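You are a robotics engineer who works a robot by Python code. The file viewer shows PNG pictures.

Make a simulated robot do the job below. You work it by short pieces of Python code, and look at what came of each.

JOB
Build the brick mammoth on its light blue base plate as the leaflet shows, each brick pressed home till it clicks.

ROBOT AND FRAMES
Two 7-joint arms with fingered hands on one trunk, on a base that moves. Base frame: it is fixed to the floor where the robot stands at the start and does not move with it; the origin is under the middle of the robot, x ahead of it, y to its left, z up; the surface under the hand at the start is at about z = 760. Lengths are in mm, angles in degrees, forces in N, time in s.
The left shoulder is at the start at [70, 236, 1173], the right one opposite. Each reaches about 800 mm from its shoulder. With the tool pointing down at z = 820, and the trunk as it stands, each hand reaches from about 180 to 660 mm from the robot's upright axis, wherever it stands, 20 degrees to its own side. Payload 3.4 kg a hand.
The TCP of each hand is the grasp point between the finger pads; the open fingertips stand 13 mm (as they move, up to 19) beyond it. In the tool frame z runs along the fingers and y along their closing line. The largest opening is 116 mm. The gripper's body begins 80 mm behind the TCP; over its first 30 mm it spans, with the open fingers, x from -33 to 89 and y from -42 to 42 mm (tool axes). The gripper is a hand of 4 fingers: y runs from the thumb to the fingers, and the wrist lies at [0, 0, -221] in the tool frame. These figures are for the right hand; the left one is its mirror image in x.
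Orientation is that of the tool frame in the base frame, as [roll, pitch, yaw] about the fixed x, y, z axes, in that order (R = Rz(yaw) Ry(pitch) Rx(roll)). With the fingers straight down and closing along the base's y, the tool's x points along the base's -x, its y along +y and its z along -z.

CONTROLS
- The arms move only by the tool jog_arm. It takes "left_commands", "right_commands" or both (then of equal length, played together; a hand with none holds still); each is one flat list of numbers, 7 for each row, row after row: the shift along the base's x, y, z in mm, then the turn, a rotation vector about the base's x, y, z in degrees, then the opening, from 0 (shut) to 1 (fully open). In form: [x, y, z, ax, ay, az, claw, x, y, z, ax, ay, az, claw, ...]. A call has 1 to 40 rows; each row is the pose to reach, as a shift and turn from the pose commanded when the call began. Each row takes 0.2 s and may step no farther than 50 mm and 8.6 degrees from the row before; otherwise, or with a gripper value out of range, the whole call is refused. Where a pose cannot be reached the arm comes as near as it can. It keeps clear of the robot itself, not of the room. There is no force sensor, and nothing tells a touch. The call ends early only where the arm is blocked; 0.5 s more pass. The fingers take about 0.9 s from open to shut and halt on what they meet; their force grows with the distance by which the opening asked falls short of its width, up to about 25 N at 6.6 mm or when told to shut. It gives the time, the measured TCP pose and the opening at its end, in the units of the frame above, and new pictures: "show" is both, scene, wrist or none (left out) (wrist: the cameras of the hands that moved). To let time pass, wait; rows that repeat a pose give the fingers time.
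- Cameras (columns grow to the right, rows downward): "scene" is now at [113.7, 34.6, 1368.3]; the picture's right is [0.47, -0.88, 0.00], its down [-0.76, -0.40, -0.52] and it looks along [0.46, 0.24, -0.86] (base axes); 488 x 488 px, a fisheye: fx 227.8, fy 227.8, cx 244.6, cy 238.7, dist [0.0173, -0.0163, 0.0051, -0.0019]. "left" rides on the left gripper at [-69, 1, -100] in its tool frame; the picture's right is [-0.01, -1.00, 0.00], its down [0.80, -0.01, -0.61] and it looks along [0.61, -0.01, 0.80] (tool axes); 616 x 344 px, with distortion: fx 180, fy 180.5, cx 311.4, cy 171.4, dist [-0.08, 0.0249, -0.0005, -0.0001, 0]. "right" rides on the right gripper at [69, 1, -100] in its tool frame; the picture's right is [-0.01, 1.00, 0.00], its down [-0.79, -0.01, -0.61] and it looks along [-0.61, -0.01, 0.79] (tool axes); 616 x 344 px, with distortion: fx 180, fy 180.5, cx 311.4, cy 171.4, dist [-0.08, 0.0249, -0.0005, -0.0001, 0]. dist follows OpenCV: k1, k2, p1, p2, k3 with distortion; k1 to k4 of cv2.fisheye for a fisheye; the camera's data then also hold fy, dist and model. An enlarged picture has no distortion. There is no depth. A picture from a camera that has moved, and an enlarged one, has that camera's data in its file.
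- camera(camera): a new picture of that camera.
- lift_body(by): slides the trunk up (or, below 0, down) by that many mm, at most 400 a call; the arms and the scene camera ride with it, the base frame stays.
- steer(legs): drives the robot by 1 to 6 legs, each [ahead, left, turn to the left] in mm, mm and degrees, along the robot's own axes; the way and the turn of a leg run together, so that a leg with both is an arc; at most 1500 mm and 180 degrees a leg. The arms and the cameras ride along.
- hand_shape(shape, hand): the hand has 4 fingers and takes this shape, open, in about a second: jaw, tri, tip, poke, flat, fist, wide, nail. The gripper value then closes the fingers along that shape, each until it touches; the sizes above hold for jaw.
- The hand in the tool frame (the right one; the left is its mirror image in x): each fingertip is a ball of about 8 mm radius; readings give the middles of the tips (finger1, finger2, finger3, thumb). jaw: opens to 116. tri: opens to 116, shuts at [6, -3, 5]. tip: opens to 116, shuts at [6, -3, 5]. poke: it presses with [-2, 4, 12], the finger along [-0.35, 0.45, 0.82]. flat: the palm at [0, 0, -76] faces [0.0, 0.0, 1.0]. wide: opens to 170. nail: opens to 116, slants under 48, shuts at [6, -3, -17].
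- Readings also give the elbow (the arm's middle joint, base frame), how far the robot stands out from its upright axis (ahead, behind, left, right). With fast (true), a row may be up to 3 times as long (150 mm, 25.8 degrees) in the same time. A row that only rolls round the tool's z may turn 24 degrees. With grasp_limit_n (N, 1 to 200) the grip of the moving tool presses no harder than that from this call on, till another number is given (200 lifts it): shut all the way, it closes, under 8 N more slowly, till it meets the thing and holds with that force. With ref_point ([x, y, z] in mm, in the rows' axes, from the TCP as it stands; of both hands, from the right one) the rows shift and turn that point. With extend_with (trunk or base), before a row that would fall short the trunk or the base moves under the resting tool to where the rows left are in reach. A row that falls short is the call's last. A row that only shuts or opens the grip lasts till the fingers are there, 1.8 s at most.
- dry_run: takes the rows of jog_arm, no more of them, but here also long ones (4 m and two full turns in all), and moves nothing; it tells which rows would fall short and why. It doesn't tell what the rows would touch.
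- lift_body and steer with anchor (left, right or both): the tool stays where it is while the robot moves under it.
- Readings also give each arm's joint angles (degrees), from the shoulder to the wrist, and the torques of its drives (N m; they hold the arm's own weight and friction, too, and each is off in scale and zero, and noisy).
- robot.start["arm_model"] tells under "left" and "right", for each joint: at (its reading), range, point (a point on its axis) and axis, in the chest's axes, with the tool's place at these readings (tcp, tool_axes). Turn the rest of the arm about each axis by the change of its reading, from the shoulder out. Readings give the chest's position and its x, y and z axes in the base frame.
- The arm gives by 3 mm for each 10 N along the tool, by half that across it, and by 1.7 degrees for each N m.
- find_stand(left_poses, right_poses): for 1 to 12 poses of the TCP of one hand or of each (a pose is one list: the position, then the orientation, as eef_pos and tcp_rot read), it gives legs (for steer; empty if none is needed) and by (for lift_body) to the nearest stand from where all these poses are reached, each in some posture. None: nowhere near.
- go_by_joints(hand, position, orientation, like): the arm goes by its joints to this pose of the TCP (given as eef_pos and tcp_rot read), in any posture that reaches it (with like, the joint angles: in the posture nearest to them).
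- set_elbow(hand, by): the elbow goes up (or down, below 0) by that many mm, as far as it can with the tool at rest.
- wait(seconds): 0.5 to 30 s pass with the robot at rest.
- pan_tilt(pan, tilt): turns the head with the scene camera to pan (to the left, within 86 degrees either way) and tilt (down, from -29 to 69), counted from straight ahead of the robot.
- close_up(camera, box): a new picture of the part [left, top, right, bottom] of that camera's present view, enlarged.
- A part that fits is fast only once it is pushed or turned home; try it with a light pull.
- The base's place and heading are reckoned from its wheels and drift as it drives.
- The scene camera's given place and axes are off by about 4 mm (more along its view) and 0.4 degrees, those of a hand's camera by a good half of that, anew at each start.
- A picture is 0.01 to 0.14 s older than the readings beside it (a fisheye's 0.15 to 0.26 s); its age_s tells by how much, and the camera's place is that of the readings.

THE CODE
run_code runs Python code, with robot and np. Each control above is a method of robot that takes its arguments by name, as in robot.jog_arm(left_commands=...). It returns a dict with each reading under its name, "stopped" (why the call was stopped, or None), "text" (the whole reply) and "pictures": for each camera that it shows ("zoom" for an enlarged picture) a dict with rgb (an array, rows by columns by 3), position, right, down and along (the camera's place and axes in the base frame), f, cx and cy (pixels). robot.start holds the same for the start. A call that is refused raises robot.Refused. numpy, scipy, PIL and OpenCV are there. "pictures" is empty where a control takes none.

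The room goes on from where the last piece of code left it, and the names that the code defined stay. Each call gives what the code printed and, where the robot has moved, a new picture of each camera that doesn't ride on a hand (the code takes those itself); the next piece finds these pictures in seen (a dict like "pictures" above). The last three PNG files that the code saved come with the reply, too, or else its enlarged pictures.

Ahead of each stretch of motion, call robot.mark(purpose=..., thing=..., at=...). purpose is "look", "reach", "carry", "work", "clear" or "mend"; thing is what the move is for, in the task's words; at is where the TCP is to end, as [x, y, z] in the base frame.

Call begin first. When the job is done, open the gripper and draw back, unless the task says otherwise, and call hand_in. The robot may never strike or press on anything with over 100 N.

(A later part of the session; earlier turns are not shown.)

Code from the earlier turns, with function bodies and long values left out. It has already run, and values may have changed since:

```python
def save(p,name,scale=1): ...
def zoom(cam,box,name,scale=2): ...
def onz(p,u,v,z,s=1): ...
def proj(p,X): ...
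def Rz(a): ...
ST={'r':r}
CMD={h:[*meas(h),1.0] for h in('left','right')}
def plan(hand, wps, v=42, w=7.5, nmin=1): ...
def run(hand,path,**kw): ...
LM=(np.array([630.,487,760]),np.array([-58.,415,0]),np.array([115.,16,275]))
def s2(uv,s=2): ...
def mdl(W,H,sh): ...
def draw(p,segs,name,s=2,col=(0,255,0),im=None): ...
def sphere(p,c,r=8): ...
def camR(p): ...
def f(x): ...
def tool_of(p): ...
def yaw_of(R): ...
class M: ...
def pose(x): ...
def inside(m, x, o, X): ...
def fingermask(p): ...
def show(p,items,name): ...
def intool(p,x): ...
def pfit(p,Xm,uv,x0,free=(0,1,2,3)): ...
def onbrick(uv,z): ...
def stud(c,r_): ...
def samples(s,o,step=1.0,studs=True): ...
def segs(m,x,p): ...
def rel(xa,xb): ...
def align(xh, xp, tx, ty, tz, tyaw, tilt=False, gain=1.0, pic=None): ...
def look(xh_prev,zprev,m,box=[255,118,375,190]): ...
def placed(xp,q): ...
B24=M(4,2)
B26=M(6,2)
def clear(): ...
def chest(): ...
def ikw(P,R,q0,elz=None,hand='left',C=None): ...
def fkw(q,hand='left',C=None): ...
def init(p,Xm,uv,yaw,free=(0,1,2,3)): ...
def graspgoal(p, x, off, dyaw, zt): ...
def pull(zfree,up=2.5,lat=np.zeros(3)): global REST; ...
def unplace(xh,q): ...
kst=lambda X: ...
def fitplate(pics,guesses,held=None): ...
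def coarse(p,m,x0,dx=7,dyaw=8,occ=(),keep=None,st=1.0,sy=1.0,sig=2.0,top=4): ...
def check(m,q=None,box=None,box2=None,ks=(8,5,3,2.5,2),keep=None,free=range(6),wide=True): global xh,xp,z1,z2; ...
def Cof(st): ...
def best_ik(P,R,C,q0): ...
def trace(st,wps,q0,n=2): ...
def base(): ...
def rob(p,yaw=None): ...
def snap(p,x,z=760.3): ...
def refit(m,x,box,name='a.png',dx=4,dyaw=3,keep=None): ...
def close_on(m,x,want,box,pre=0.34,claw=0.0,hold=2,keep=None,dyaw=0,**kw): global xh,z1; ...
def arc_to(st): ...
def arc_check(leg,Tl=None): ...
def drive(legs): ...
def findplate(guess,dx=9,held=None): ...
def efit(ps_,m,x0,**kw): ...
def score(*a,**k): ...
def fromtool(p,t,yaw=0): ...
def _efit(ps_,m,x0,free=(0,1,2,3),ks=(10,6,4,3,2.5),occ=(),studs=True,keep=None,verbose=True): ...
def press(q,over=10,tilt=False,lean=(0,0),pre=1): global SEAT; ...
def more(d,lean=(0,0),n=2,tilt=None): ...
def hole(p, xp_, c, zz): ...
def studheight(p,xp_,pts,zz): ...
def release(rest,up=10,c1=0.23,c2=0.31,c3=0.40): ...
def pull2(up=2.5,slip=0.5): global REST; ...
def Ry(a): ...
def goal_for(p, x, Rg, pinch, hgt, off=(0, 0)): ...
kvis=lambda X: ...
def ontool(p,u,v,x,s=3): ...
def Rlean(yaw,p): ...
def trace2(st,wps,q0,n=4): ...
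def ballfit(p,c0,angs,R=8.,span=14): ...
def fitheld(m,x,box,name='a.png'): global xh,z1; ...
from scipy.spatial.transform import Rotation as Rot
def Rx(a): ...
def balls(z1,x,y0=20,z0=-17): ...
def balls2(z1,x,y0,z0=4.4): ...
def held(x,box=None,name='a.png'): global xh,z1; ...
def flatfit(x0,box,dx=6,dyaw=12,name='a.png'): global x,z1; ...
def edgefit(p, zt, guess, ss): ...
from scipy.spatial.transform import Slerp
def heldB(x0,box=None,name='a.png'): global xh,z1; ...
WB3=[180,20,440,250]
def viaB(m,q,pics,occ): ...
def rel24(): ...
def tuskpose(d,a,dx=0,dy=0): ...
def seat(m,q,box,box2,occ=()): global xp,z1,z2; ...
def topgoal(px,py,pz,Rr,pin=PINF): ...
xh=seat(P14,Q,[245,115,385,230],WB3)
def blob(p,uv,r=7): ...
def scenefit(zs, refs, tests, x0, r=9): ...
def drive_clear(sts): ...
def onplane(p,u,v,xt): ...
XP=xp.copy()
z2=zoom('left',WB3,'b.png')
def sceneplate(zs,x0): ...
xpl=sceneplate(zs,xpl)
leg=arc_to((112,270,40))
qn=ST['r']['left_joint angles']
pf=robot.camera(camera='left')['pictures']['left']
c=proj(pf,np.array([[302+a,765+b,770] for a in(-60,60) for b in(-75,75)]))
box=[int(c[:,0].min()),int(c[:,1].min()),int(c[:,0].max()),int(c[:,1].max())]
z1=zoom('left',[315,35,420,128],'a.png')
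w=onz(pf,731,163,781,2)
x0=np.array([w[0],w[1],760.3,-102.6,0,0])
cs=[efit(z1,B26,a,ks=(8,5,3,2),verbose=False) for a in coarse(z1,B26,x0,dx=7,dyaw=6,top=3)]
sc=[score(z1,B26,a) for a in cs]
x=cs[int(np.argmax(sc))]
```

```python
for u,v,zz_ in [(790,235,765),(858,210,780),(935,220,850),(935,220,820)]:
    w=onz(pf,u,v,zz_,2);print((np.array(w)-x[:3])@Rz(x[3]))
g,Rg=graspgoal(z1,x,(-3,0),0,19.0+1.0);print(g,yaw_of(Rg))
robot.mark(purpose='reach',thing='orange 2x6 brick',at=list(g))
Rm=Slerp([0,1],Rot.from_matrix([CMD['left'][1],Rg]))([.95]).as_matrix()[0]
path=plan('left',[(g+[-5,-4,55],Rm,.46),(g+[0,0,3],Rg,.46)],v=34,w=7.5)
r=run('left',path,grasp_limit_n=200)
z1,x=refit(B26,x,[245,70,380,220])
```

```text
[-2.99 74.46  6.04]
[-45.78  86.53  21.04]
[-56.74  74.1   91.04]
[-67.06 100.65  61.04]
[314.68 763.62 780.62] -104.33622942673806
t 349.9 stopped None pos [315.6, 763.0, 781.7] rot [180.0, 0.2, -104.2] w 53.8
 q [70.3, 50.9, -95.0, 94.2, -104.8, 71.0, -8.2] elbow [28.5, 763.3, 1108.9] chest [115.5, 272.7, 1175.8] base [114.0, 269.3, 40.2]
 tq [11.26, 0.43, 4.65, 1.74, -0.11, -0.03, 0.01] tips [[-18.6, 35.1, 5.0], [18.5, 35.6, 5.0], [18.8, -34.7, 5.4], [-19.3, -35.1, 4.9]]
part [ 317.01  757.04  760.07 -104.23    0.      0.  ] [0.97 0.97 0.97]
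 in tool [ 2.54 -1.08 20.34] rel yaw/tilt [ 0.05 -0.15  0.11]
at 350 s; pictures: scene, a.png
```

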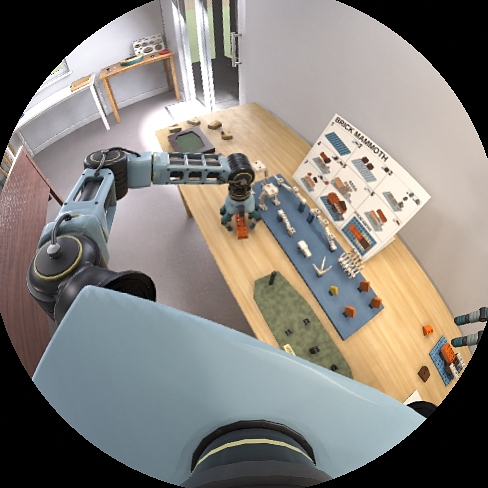

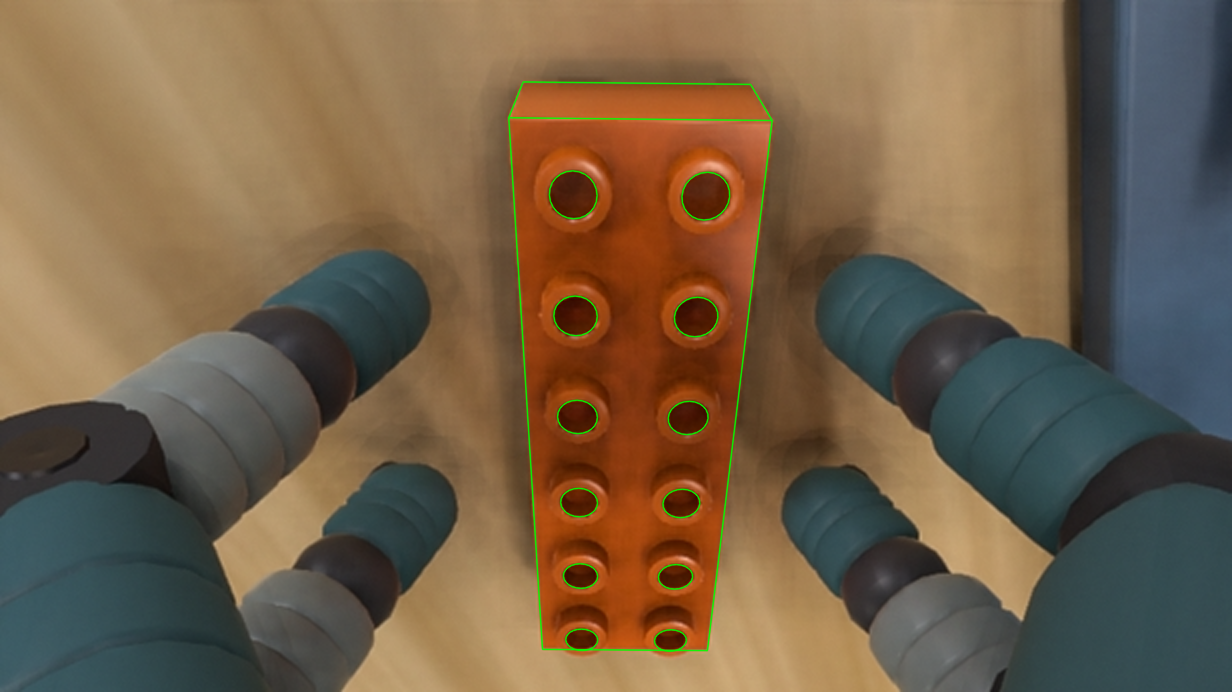

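```python
B6=[245,70,380,220]
close_on(B26,x,(3,.3,19.8),B6,pre=.36,hold=2)
```

```text
centre by [ 1.45  0.11 -0.54]
t 352.0 stopped None pos [318.0, 761.5, 780.7] rot [180.0, 0.2, -104.2] w 26.5
 q [70.3, 50.5, -94.9, 93.9, -104.7, 71.0, -8.1] elbow [30.4, 763.0, 1110.7] chest [115.5, 272.7, 1175.8] base [114.0, 269.3, 40.2]
 tq [11.12, 1.14, 4.65, 1.3, -0.09, -0.07, 0.01] tips [[-19.6, 22.5, 4.9], [18.9, 21.1, 5.3], [19.0, -19.7, 4.0], [-17.8, -18.8, 4.4]]
part [ 317.1   759.17  760.33 -102.66    0.87    0.29] [0.97 0.97 0.97 0.97 0.97 0.97]
 in tool [ 2.46  1.03 19.22] rel yaw/tilt [1.7  0.12 0.98]
at 352 s; pictures: scene, a.png
```

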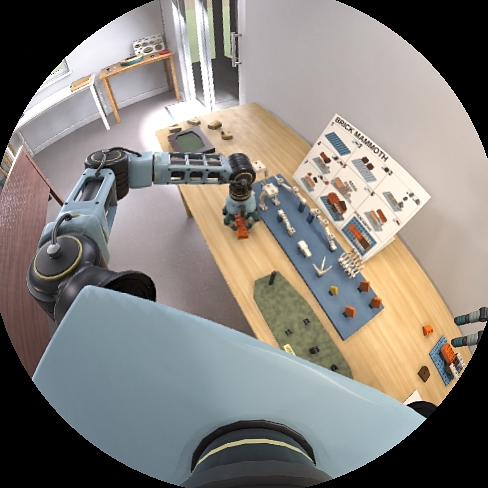

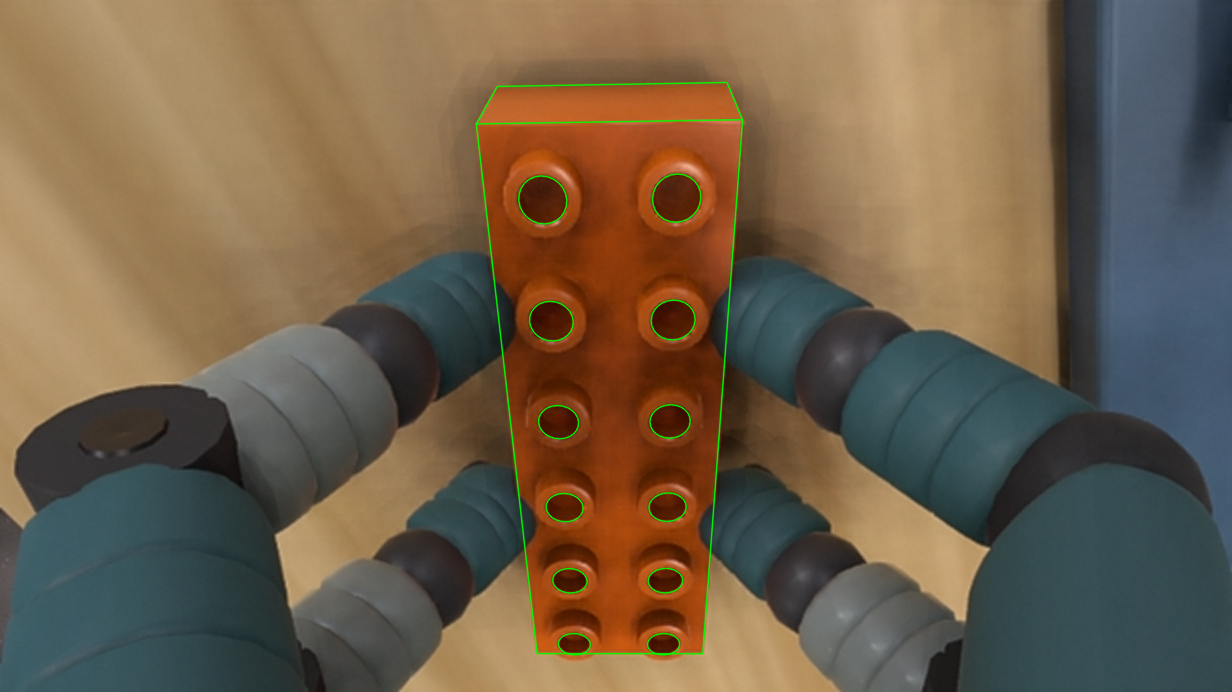

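```python
Pt_,Rt_=rob((400,240,930),-105)
robot.mark(purpose='carry',thing='orange 2x6 brick',at=list(Pt_))
c0,Rc,_=CMD['left']
p1=[(c0+[0,0,d],Rc,0.) for d in (5,18)]
CM=list(CMD['left']);CMD['left']=list(p1[-1])
p2=plan('left',[(c0+[-8,-4,65],Rz(6)@Rc,0.),(Pt_,Rt_,0.)],v=34,w=7.5)
CMD['left']=CM
r=run('left',p1+p2)
z_,x0=look(xh,z1,B26,B6);xh=efit(z_,B26,x0,free=range(6),ks=(12,8,4,3,2),verbose=False);z1=z_;intool(z1,xh);print(score(z1,B26,xh));show(z1,[(B26,xh)],'a.png')
leg=arc_to((212,70,-25));print(leg);arc_check(leg)
```

```text
t 354.4 stopped None pos [266.7, 711.1, 930.7] rot [179.6, 0.2, -65.0] w 26.5
 q [83.7, 65.5, -87.2, 122.2, -93.8, 89.2, 41.4] elbow [-34.5, 767.8, 1160.2] chest [114.8, 272.8, 1174.2] base [114.0, 269.3, 40.2]
 tq [8.65, 0.61, 4.72, 0.83, -0.02, 0.01, 0.03] tips [[-19.6, 22.5, 4.9], [18.9, 21.1, 5.3], [19.0, -19.7, 4.0], [-17.8, -18.8, 4.4]]
 in tool [ 2.53  1.05 19.28] rel yaw/tilt [1.72 0.1  0.84]
0.9943757706644972
[np.float64(74.74877708349068), np.float64(-222.31279149112333), np.float64(-65.2)]
min: column, hand-mam, cam-mam, hand-steg, cam-steg, right-steg, relbow-wall [ 47. 125. 109. 155. 233.  77. 193.]
at 354 s; pictures: scene, a.png
```

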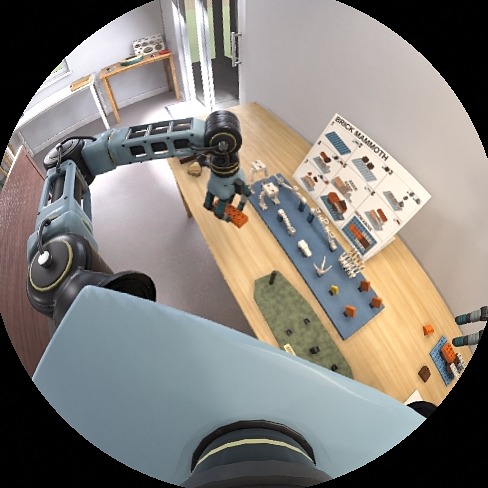

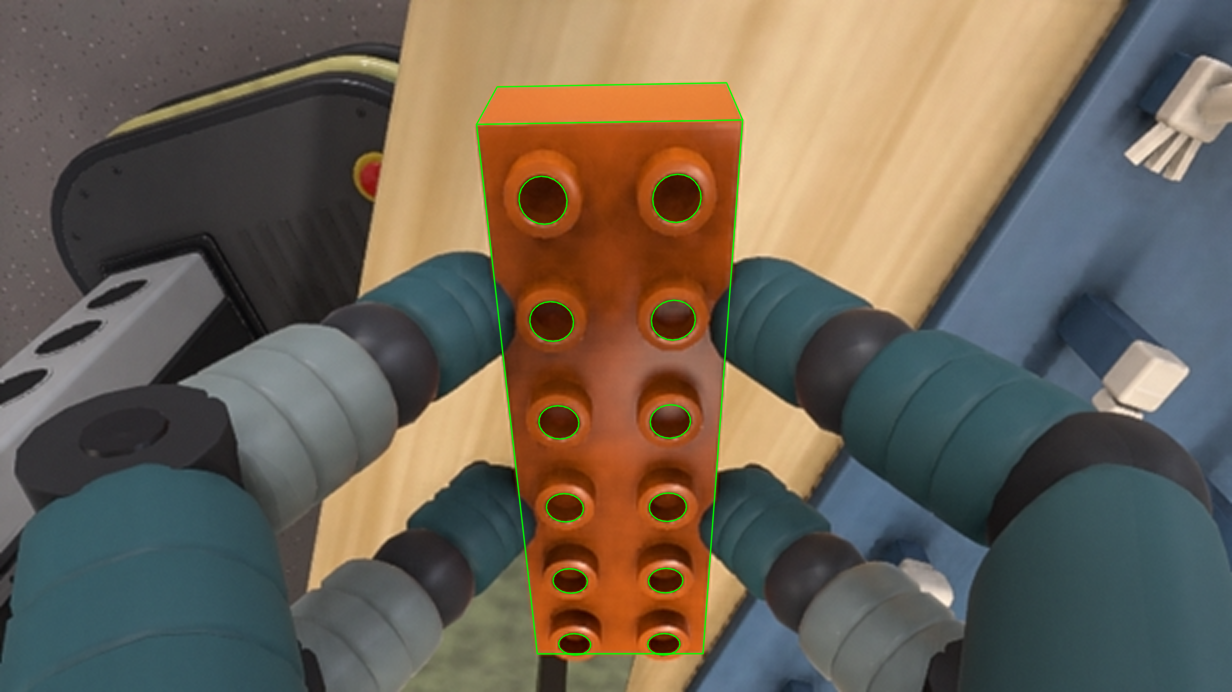

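```python
robot.mark(purpose='carry',thing='orange 2x6 brick',at=[676,118,930])
r=drive([leg]);clear()
z_,x0=look(xh,z1,B26,B6);xh=efit(z_,B26,x0,free=range(6),ks=(12,8,4,3,2),verbose=False);z1=z_;intool(z1,xh);print(score(z1,B26,xh))
xp=findplate(XP,dx=14,held=(B26,xh))
```

```text
t 357.7 stopped None pos [676.4, 121.9, 931.8] rot [179.5, 0.1, -129.6] w 26.0
 q [83.7, 65.4, -87.2, 122.1, -93.7, 89.3, 41.3] elbow [600.0, 414.5, 1162.7] chest [217.2, 69.8, 1175.4] base [209.7, 69.9, -24.4]
 tq [8.62, -0.38, 4.69, 0.22, -0.08, -0.08, -0.03] tips [[-19.6, 22.5, 4.9], [18.9, 21.1, 5.3], [19.0, -19.7, 4.0], [-17.8, -18.8, 4.4]]
 clearance (axis) steg fore 200 upper 325 hand 158 | mam fore 213 upper 213 hand 375
 in tool [ 2.25  0.81 19.11] rel yaw/tilt [ 1.58 -0.04  0.67]
0.9875514547847662
plate [754.05  20.75 759.54 -83.1    0.     0.  ] score 0.99
at 358 s; pictures: scene, a.png, b.png
```

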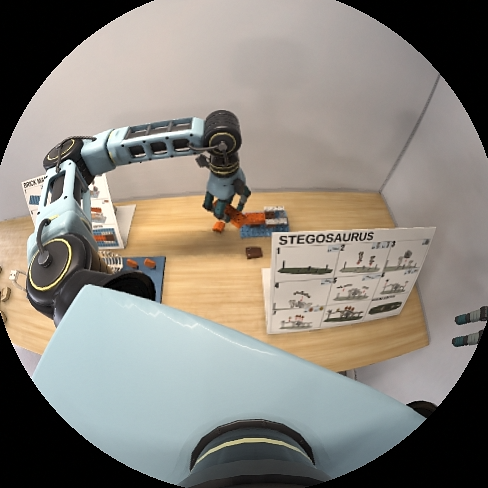

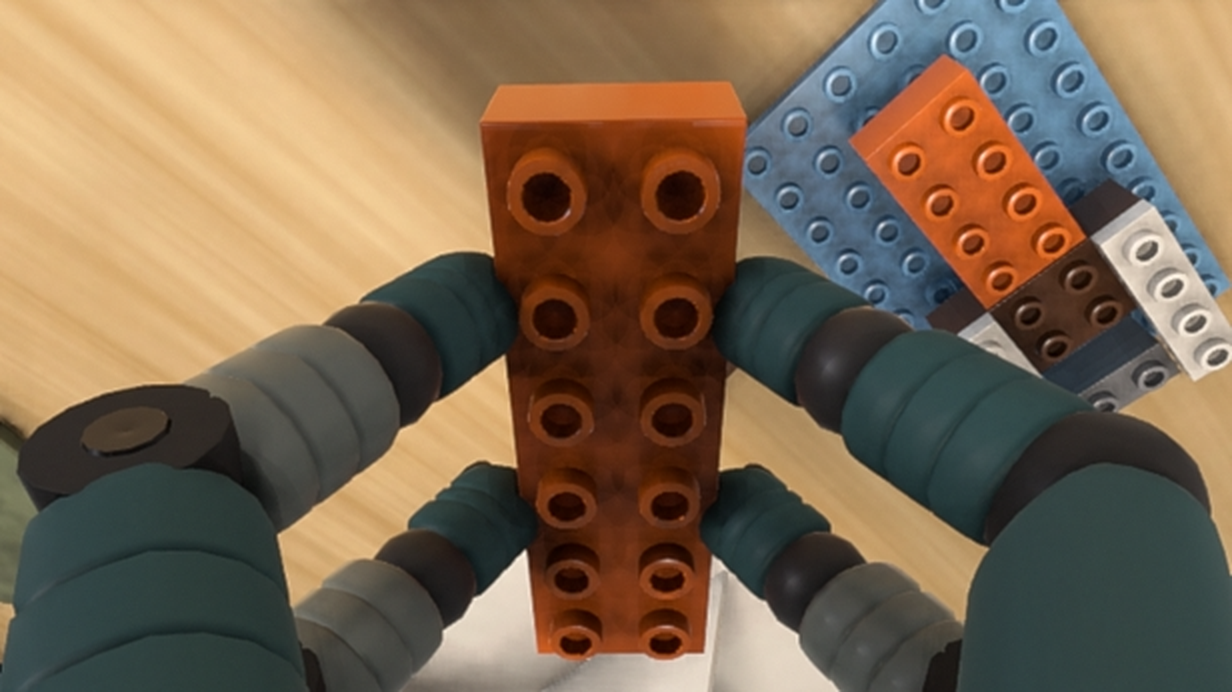

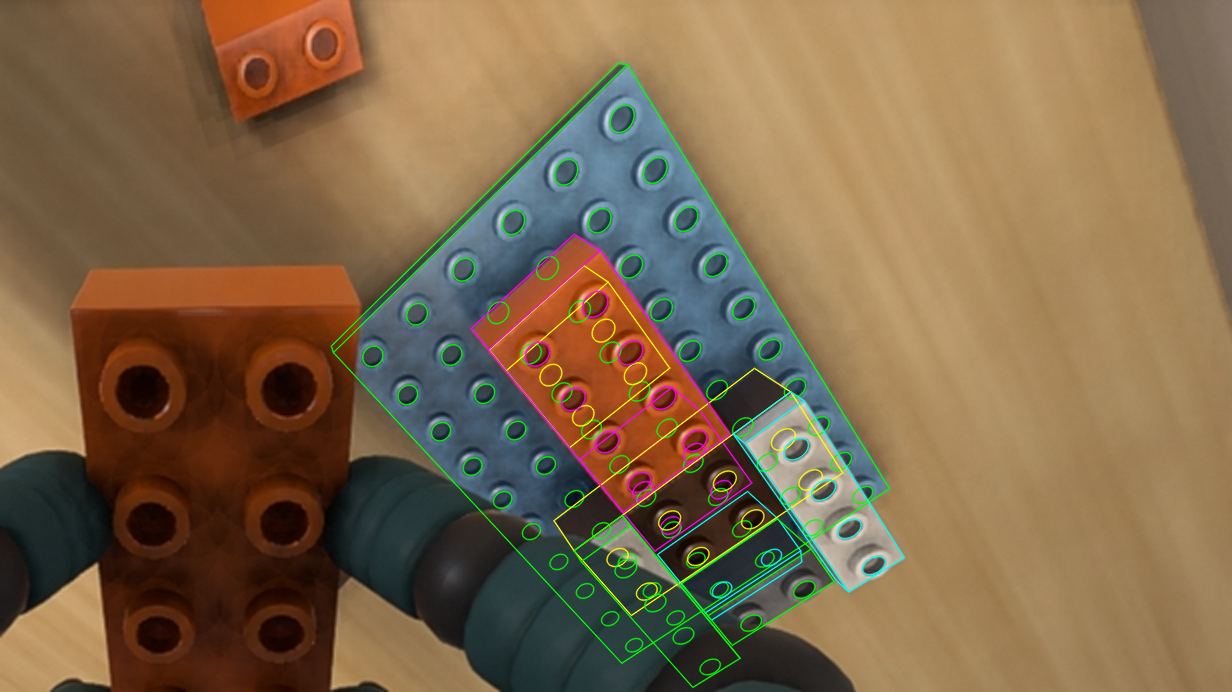

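```python
q=(16,0,44.8,0)
g,Rg=align(xh,xp,16.2,0,60,0,tilt=.7);print(g)
robot.mark(purpose='carry',thing='orange 2x6 brick',at=list(g))
Rm=Slerp([0,1],Rot.from_matrix([CMD['left'][1],Rg]))([.92]).as_matrix()[0]
r=run('left',plan('left',[(g+[-6,10,32],Rm,0.),(g,Rg,0.)],v=32,w=7))
check(B26,q,box=B6,box2=WB3);
def rel24b(m):
    xb=viaB(B24,(-32,0,25.6,0),[z2],[(m,xh)]);xq=unplace(xb,(-32,0,25.6,0));print('via orange 2x4:',*rel(xh,xq),'its own offset',*rel(xb,xp));return xq
xq=rel24b(B26)
```

```text
shift [  79.86 -112.7   -91.3 ] turn [-0.05  0.21 45.07]
[756.26   9.2  840.5 ]
t 360.0 stopped None pos [756.4, 9.1, 839.5] rot [179.6, 0.4, -84.7] w 25.9
 q [75.5, 35.9, -89.3, 84.1, -100.7, 81.3, 78.5] elbow [642.0, 289.5, 1116.5] chest [217.7, 69.9, 1174.5] base [209.7, 70.0, -24.3]
 tq [12.4, 0.29, 5.08, 1.57, 0.03, -0.05, -0.07] tips [[-19.6, 22.5, 4.9], [19.6, 21.0, 4.2], [19.0, -19.7, 4.0], [-17.8, -18.8, 4.4]]
plate [753.13  21.22 760.31 -83.1   -0.11   0.13] score 0.97
part [755.31   5.43 820.01 -83.25   0.07   0.21] score [0.99 0.99 0.  ]
 in tool [ 2.28  0.78 19.11] rel yaw/tilt [ 1.52 -0.08  0.48]
REL [15.8   0.15 59.73] [-0.15  0.07  0.18]
via orange 2x4: [15.74  0.22 59.18] [-0.15  0.07  0.18] its own offset [-31.94  -0.07  26.16] [-0.  0.  0.]
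at 360 s; pictures: scene, a.png, b.png
```

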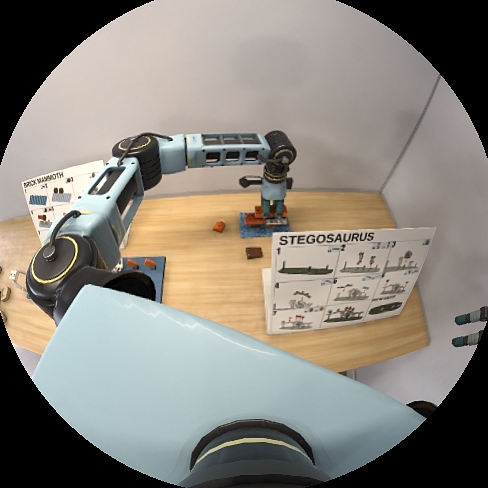

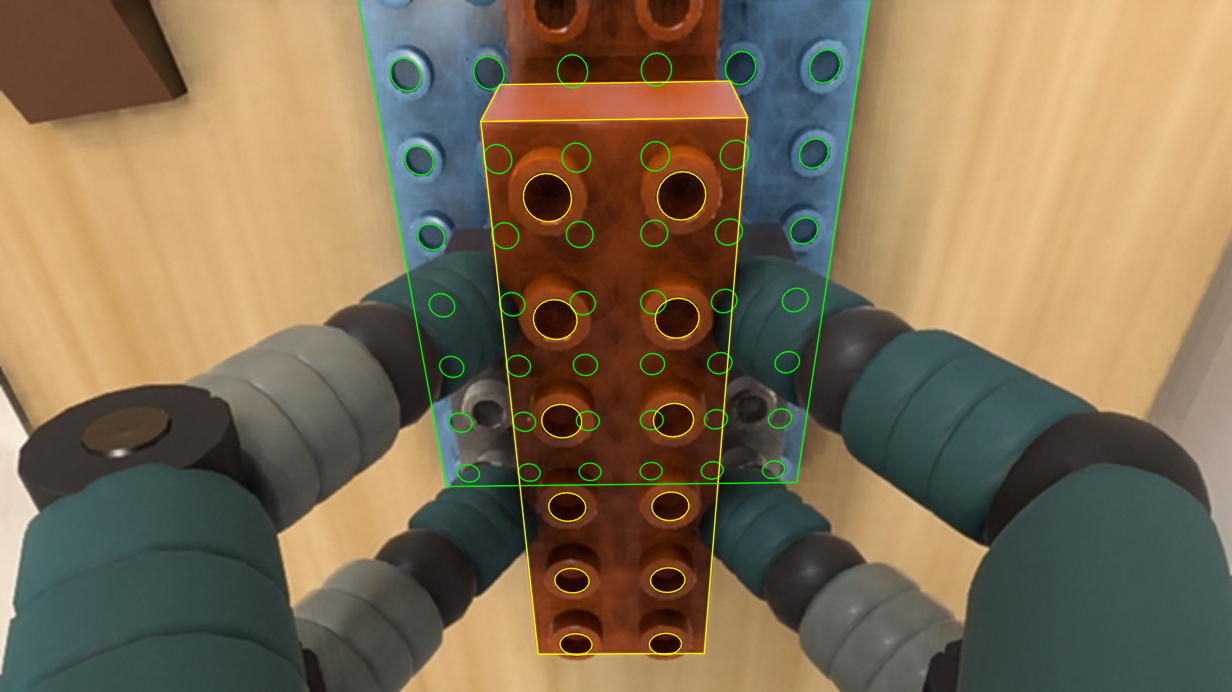

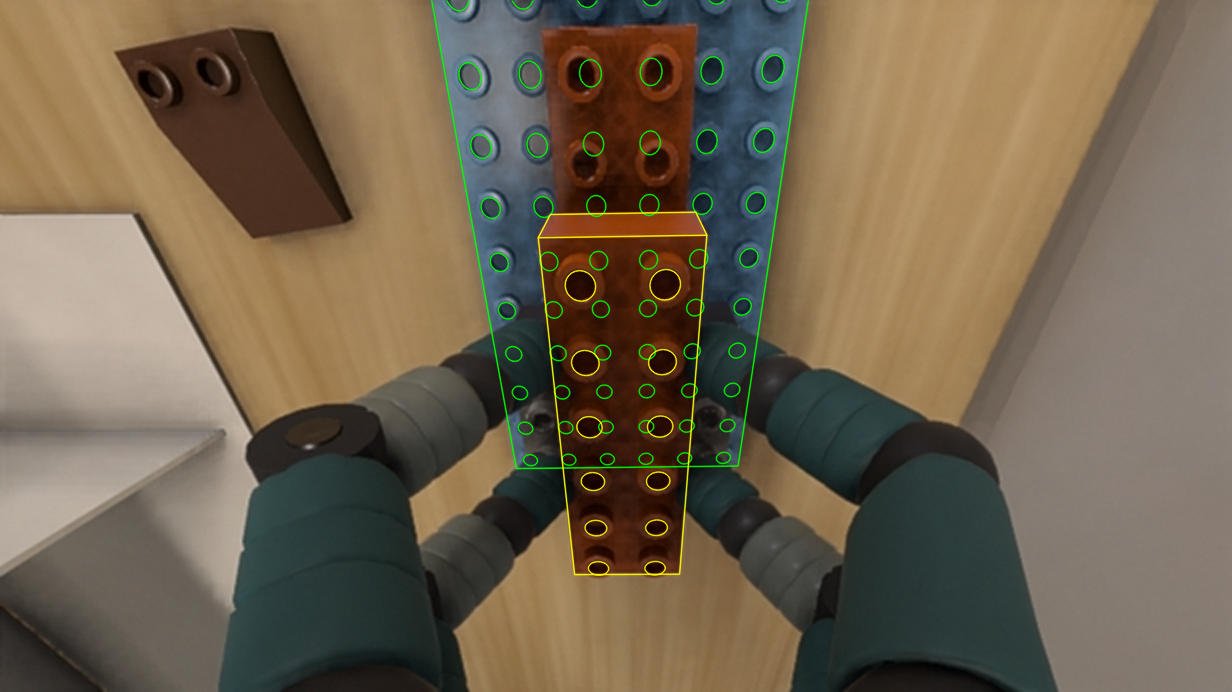

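```python
g,Rg=align(xh,xp,16.15,0,53.0,0)
robot.mark(purpose='carry',thing='orange 2x6 brick',at=list(g))
r=run('left',plan('left',[(g,Rg,0.)],nmin=2))
check(B26,q,box=B6,box2=WB3);xq=rel24b(B26)
```

```text
shift [-0.13 -0.35 -6.74] turn [0.   0.   0.15]
t 361.0 stopped None pos [756.1, 9.5, 833.0] rot [179.4, 0.1, -84.1] w 25.9
 q [74.8, 35.6, -89.4, 83.3, -101.0, 80.5, 78.6] elbow [642.2, 284.9, 1111.0] chest [217.8, 69.8, 1174.5] base [209.7, 70.0, -24.3]
 tq [12.89, 0.5, 4.8, 1.73, -0.11, -0.02, -0.01] tips [[-19.6, 22.5, 4.9], [19.6, 21.0, 4.2], [19.0, -19.7, 4.0], [-17.8, -18.8, 4.4]]
plate [755.05  21.61 760.01 -83.1    0.12   0.39] score 0.96
part [757.65   4.81 812.84 -82.8   -0.02   0.05] score [0.99 0.99 0.99]
 in tool [ 2.26  0.76 19.11] rel yaw/tilt [ 1.52 -0.06  0.52]
REL [16.63  0.67 52.94] [ 0.3  -0.33 -0.14]
via orange 2x4: [16.69  0.73 52.63] [ 0.48 -0.33 -0.14] its own offset [-32.06   0.1   25.91] [-0.18 -0.    0.  ]
at 361 s; pictures: scene, a.png, b.png
```

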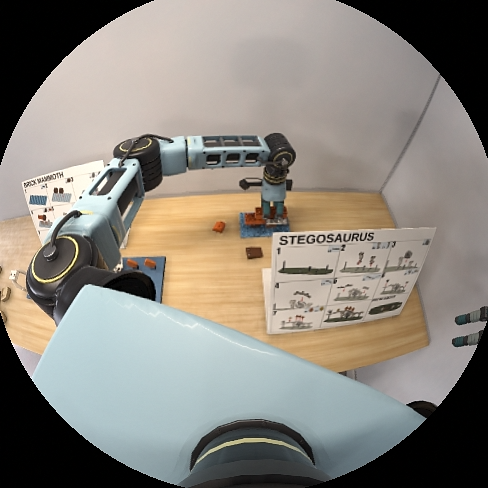

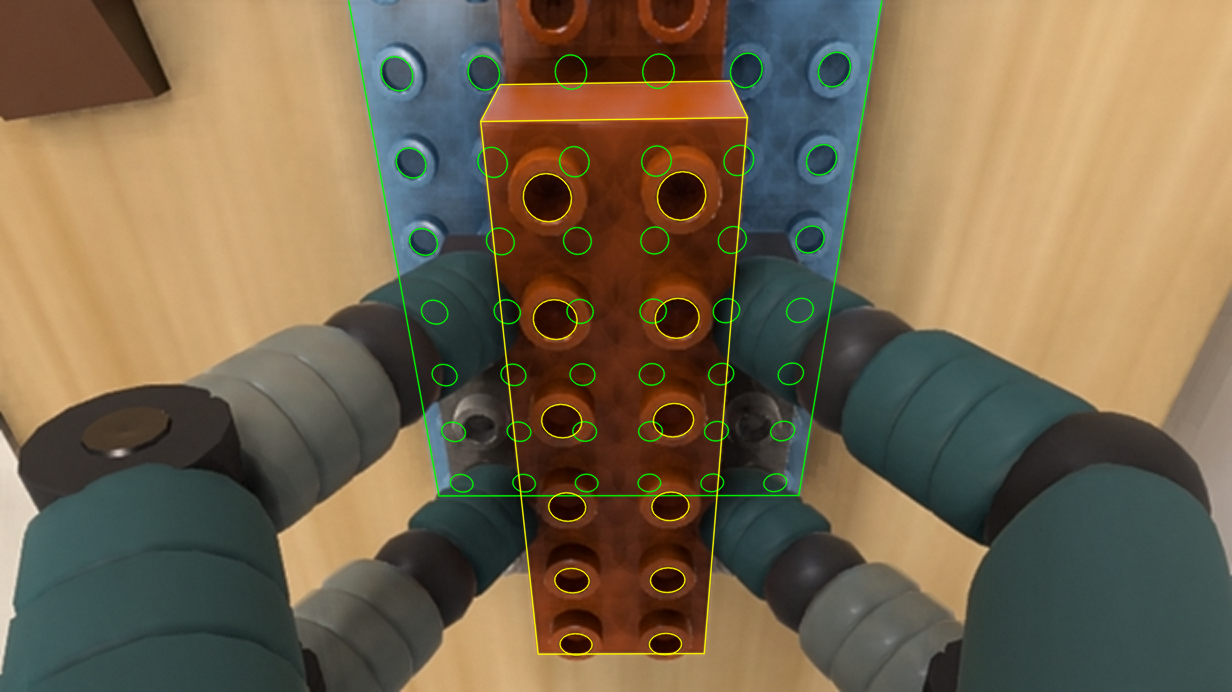

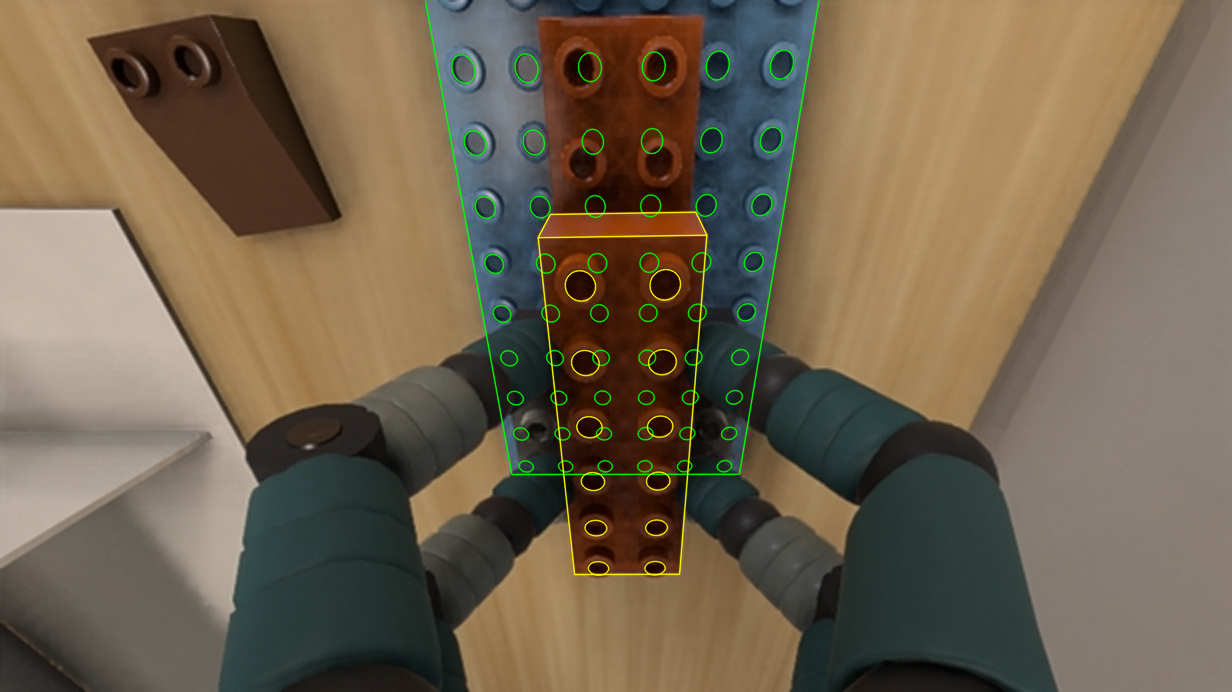

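```python
g,Rg=align(xh,xp,16.1,0,52.1,0)
r=run('left',[(g,Rg,0.)])
check(B26,q,box=B6,box2=WB3);xq=rel24b(B26)
```

```text
shift [-0.72  0.45 -0.84] turn [ 0.   0.  -0.3]
t 361.5 stopped None pos [755.7, 9.6, 832.6] rot [179.4, 0.2, -84.7] w 25.9
 q [74.7, 35.6, -89.4, 83.4, -101.0, 80.5, 78.3] elbow [642.2, 284.9, 1111.0] chest [217.8, 69.8, 1174.5] base [209.7, 70.0, -24.3]
 tq [12.28, -0.65, 4.65, 1.15, -0.07, -0.08, -0.04] tips [[-19.6, 22.5, 4.9], [19.6, 21.0, 4.2], [19.0, -19.7, 4.0], [-17.8, -18.8, 4.4]]
plate [755.28  21.53 760.13 -83.     0.21   0.35] score 0.96
part [757.37   5.   812.67 -83.09  -0.01   0.11] score [0.99 0.99 0.99]
 in tool [ 2.26  0.77 19.09] rel yaw/tilt [ 1.52 -0.06  0.53]
REL [16.34  0.26 52.64] [-0.09 -0.23 -0.22]
via orange 2x4: [16.39  0.2  52.3 ] [ 0.04 -0.23 -0.22] its own offset [-32.05   0.17  25.94] [-0.13 -0.    0.  ]
at 361 s; pictures: scene, a.png, b.png
```

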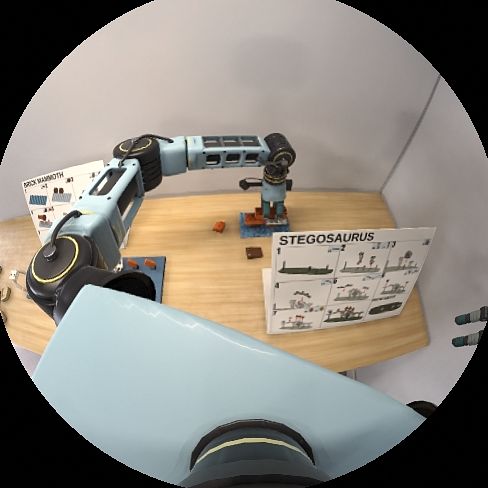

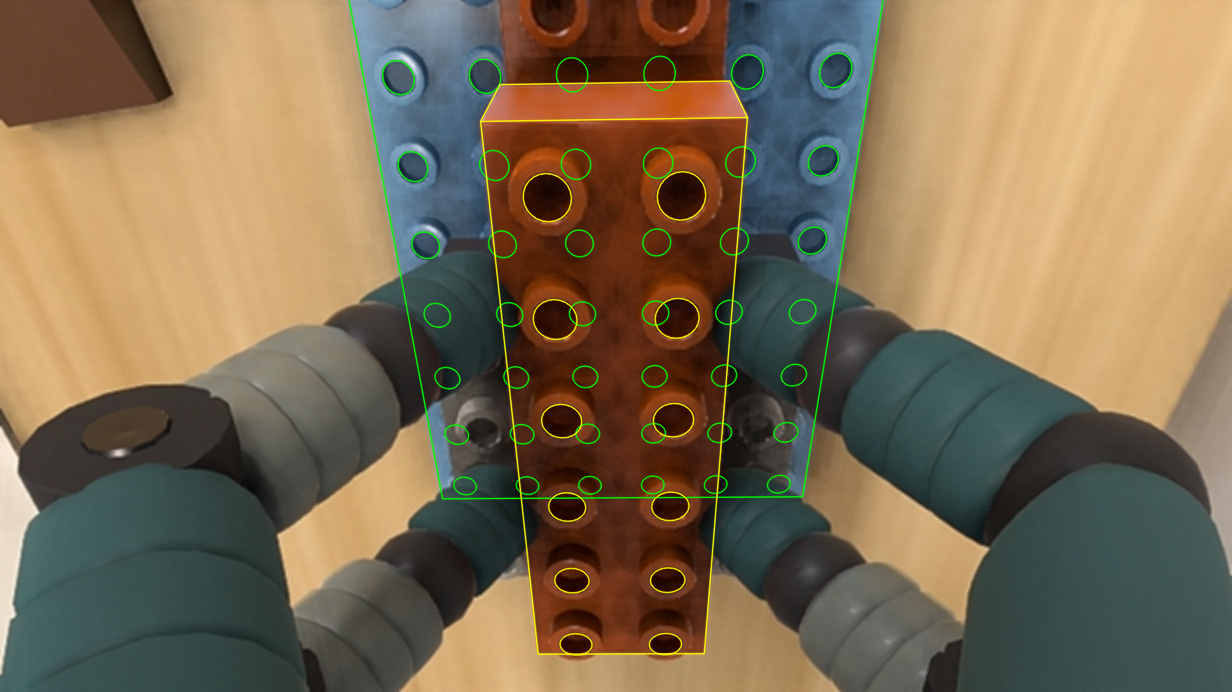

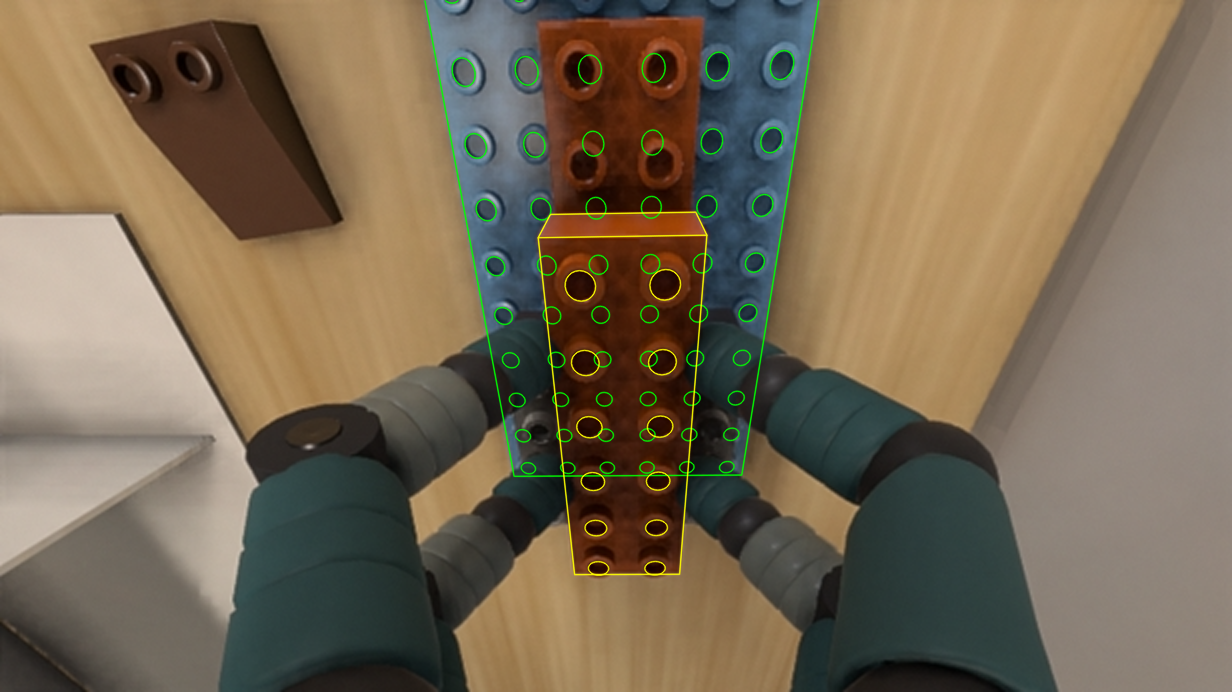

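```python
g,Rg=align(xh,xp,16.2,0.1,48.8,-.09)
robot.mark(purpose='carry',thing='orange 2x6 brick',at=list(g))
c0=CMD['left'][0].copy()
r=run('left',[(np.r_[g[:2],c0[2]-1.3],Rg,0.),(np.r_[g[:2],c0[2]-2.7],Rg,0.),(g,Rg,0.)])
check(B26,q,box=B6,box2=WB3);xq=rel24b(B26)
```

```text
shift [-0.16  0.15 -3.84] turn [ 0.  0. -0.]
t 362.2 stopped None pos [755.1, 9.3, 829.1] rot [179.4, 0.0, -84.7] w 24.6
 q [74.4, 35.7, -89.6, 83.4, -101.2, 80.1, 78.2] elbow [643.2, 285.0, 1111.9] chest [217.8, 69.9, 1174.5] base [209.7, 70.0, -24.3]
 tq [11.74, -0.77, 4.68, 0.96, -0.02, -0.04, 0.01] tips [[-18.1, 21.5, 4.1], [19.6, 21.0, 4.2], [19.0, -19.7, 4.0], [-17.7, -18.9, 4.6]]
plate [754.61  22.62 760.08 -83.11   0.29   0.17] score 0.96
part [756.46   6.46 808.87 -83.33  -0.68  -0.48] score [0.99 0.99 0.99]
 in tool [ 2.38  0.79 19.18] rel yaw/tilt [ 1.44 -0.53 -0.11]
REL [16.13  0.15 48.84] [-0.23 -0.65 -0.97]
via orange 2x4: [16.16  0.01 48.64] [-0.1  -0.65 -0.97] its own offset [-32.04   0.25  25.8 ] [-0.13 -0.    0.  ]
at 362 s; pictures: scene, a.png, b.png
```

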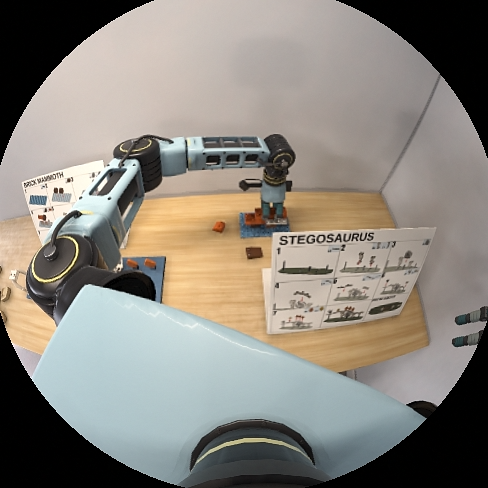

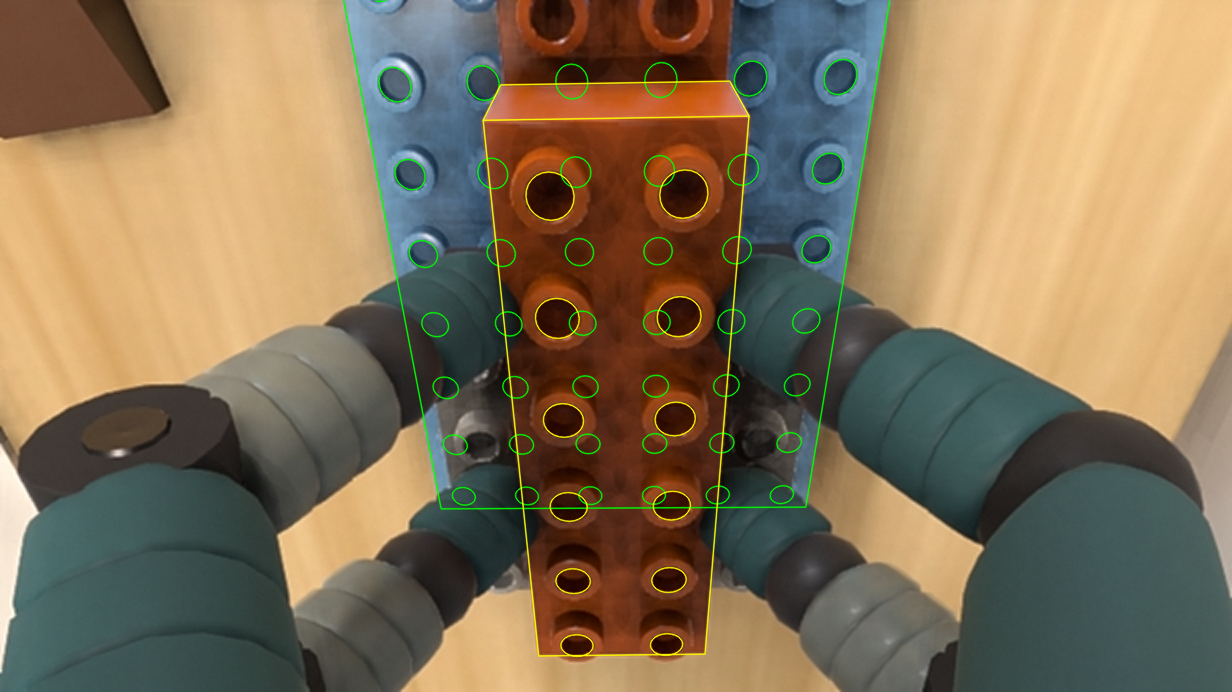

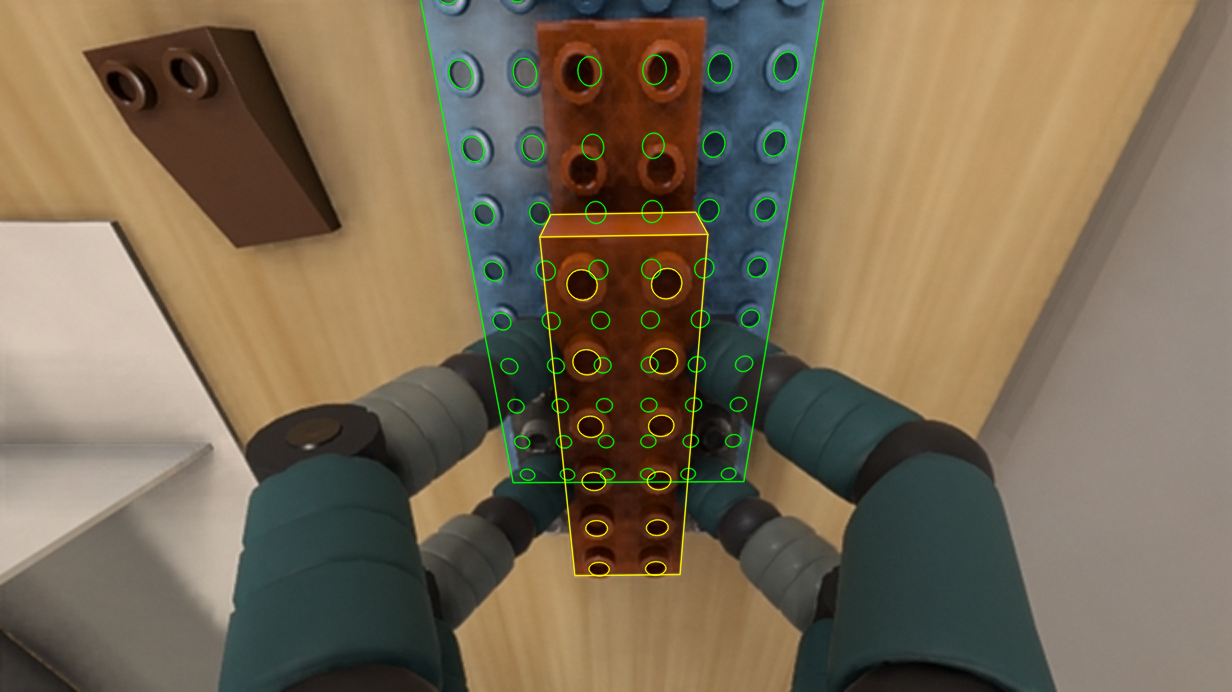

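```python
g,Rg=align(xh,xp,16.1,0.1,44.8,-.15);SEAT=g.copy()
robot.mark(purpose='work',thing='orange 2x6 brick',at=list(g))
r=run('left',[(g+[0,0,d],Rg,0.) for d in (2,0,-2.5,-5)])
check(B26,q,box=B6,box2=WB3);xq=rel24b(B26)
```

```text
shift [-0.04  0.04 -4.04] turn [0.   0.   0.08]
t 363.3 stopped None pos [754.5, 9.3, 828.5] rot [179.7, -0.1, -84.6] w 25.2
 q [74.1, 35.4, -89.6, 82.7, -101.5, 79.6, 77.9] elbow [640.5, 284.2, 1110.8] chest [213.3, 71.1, 1175.1] base [209.7, 70.0, -24.3]
 tq [3.67, -0.73, -0.92, 0.44, 0.13, -0.79, -0.1] tips [[-18.1, 21.5, 4.1], [19.0, 19.4, 3.5], [19.0, -19.7, 4.0], [-17.7, -18.9, 4.6]]
plate [753.92  22.8  760.08 -83.19   0.33   0.23] score 0.97
part [755.85   6.51 808.3  -83.22  -0.49  -0.12] score [0.99 0.99 0.99]
 in tool [ 2.18  0.78 18.91] rel yaw/tilt [ 1.5   0.04 -0.25]
REL [16.21  0.26 48.28] [-0.03 -0.35 -0.82]
via orange 2x4: [16.22  0.19 48.01] [ 0.16 -0.35 -0.82] its own offset [-32.01   0.23  25.88] [-0.19 -0.    0.  ]
at 363 s; pictures: scene, a.png, b.png
```

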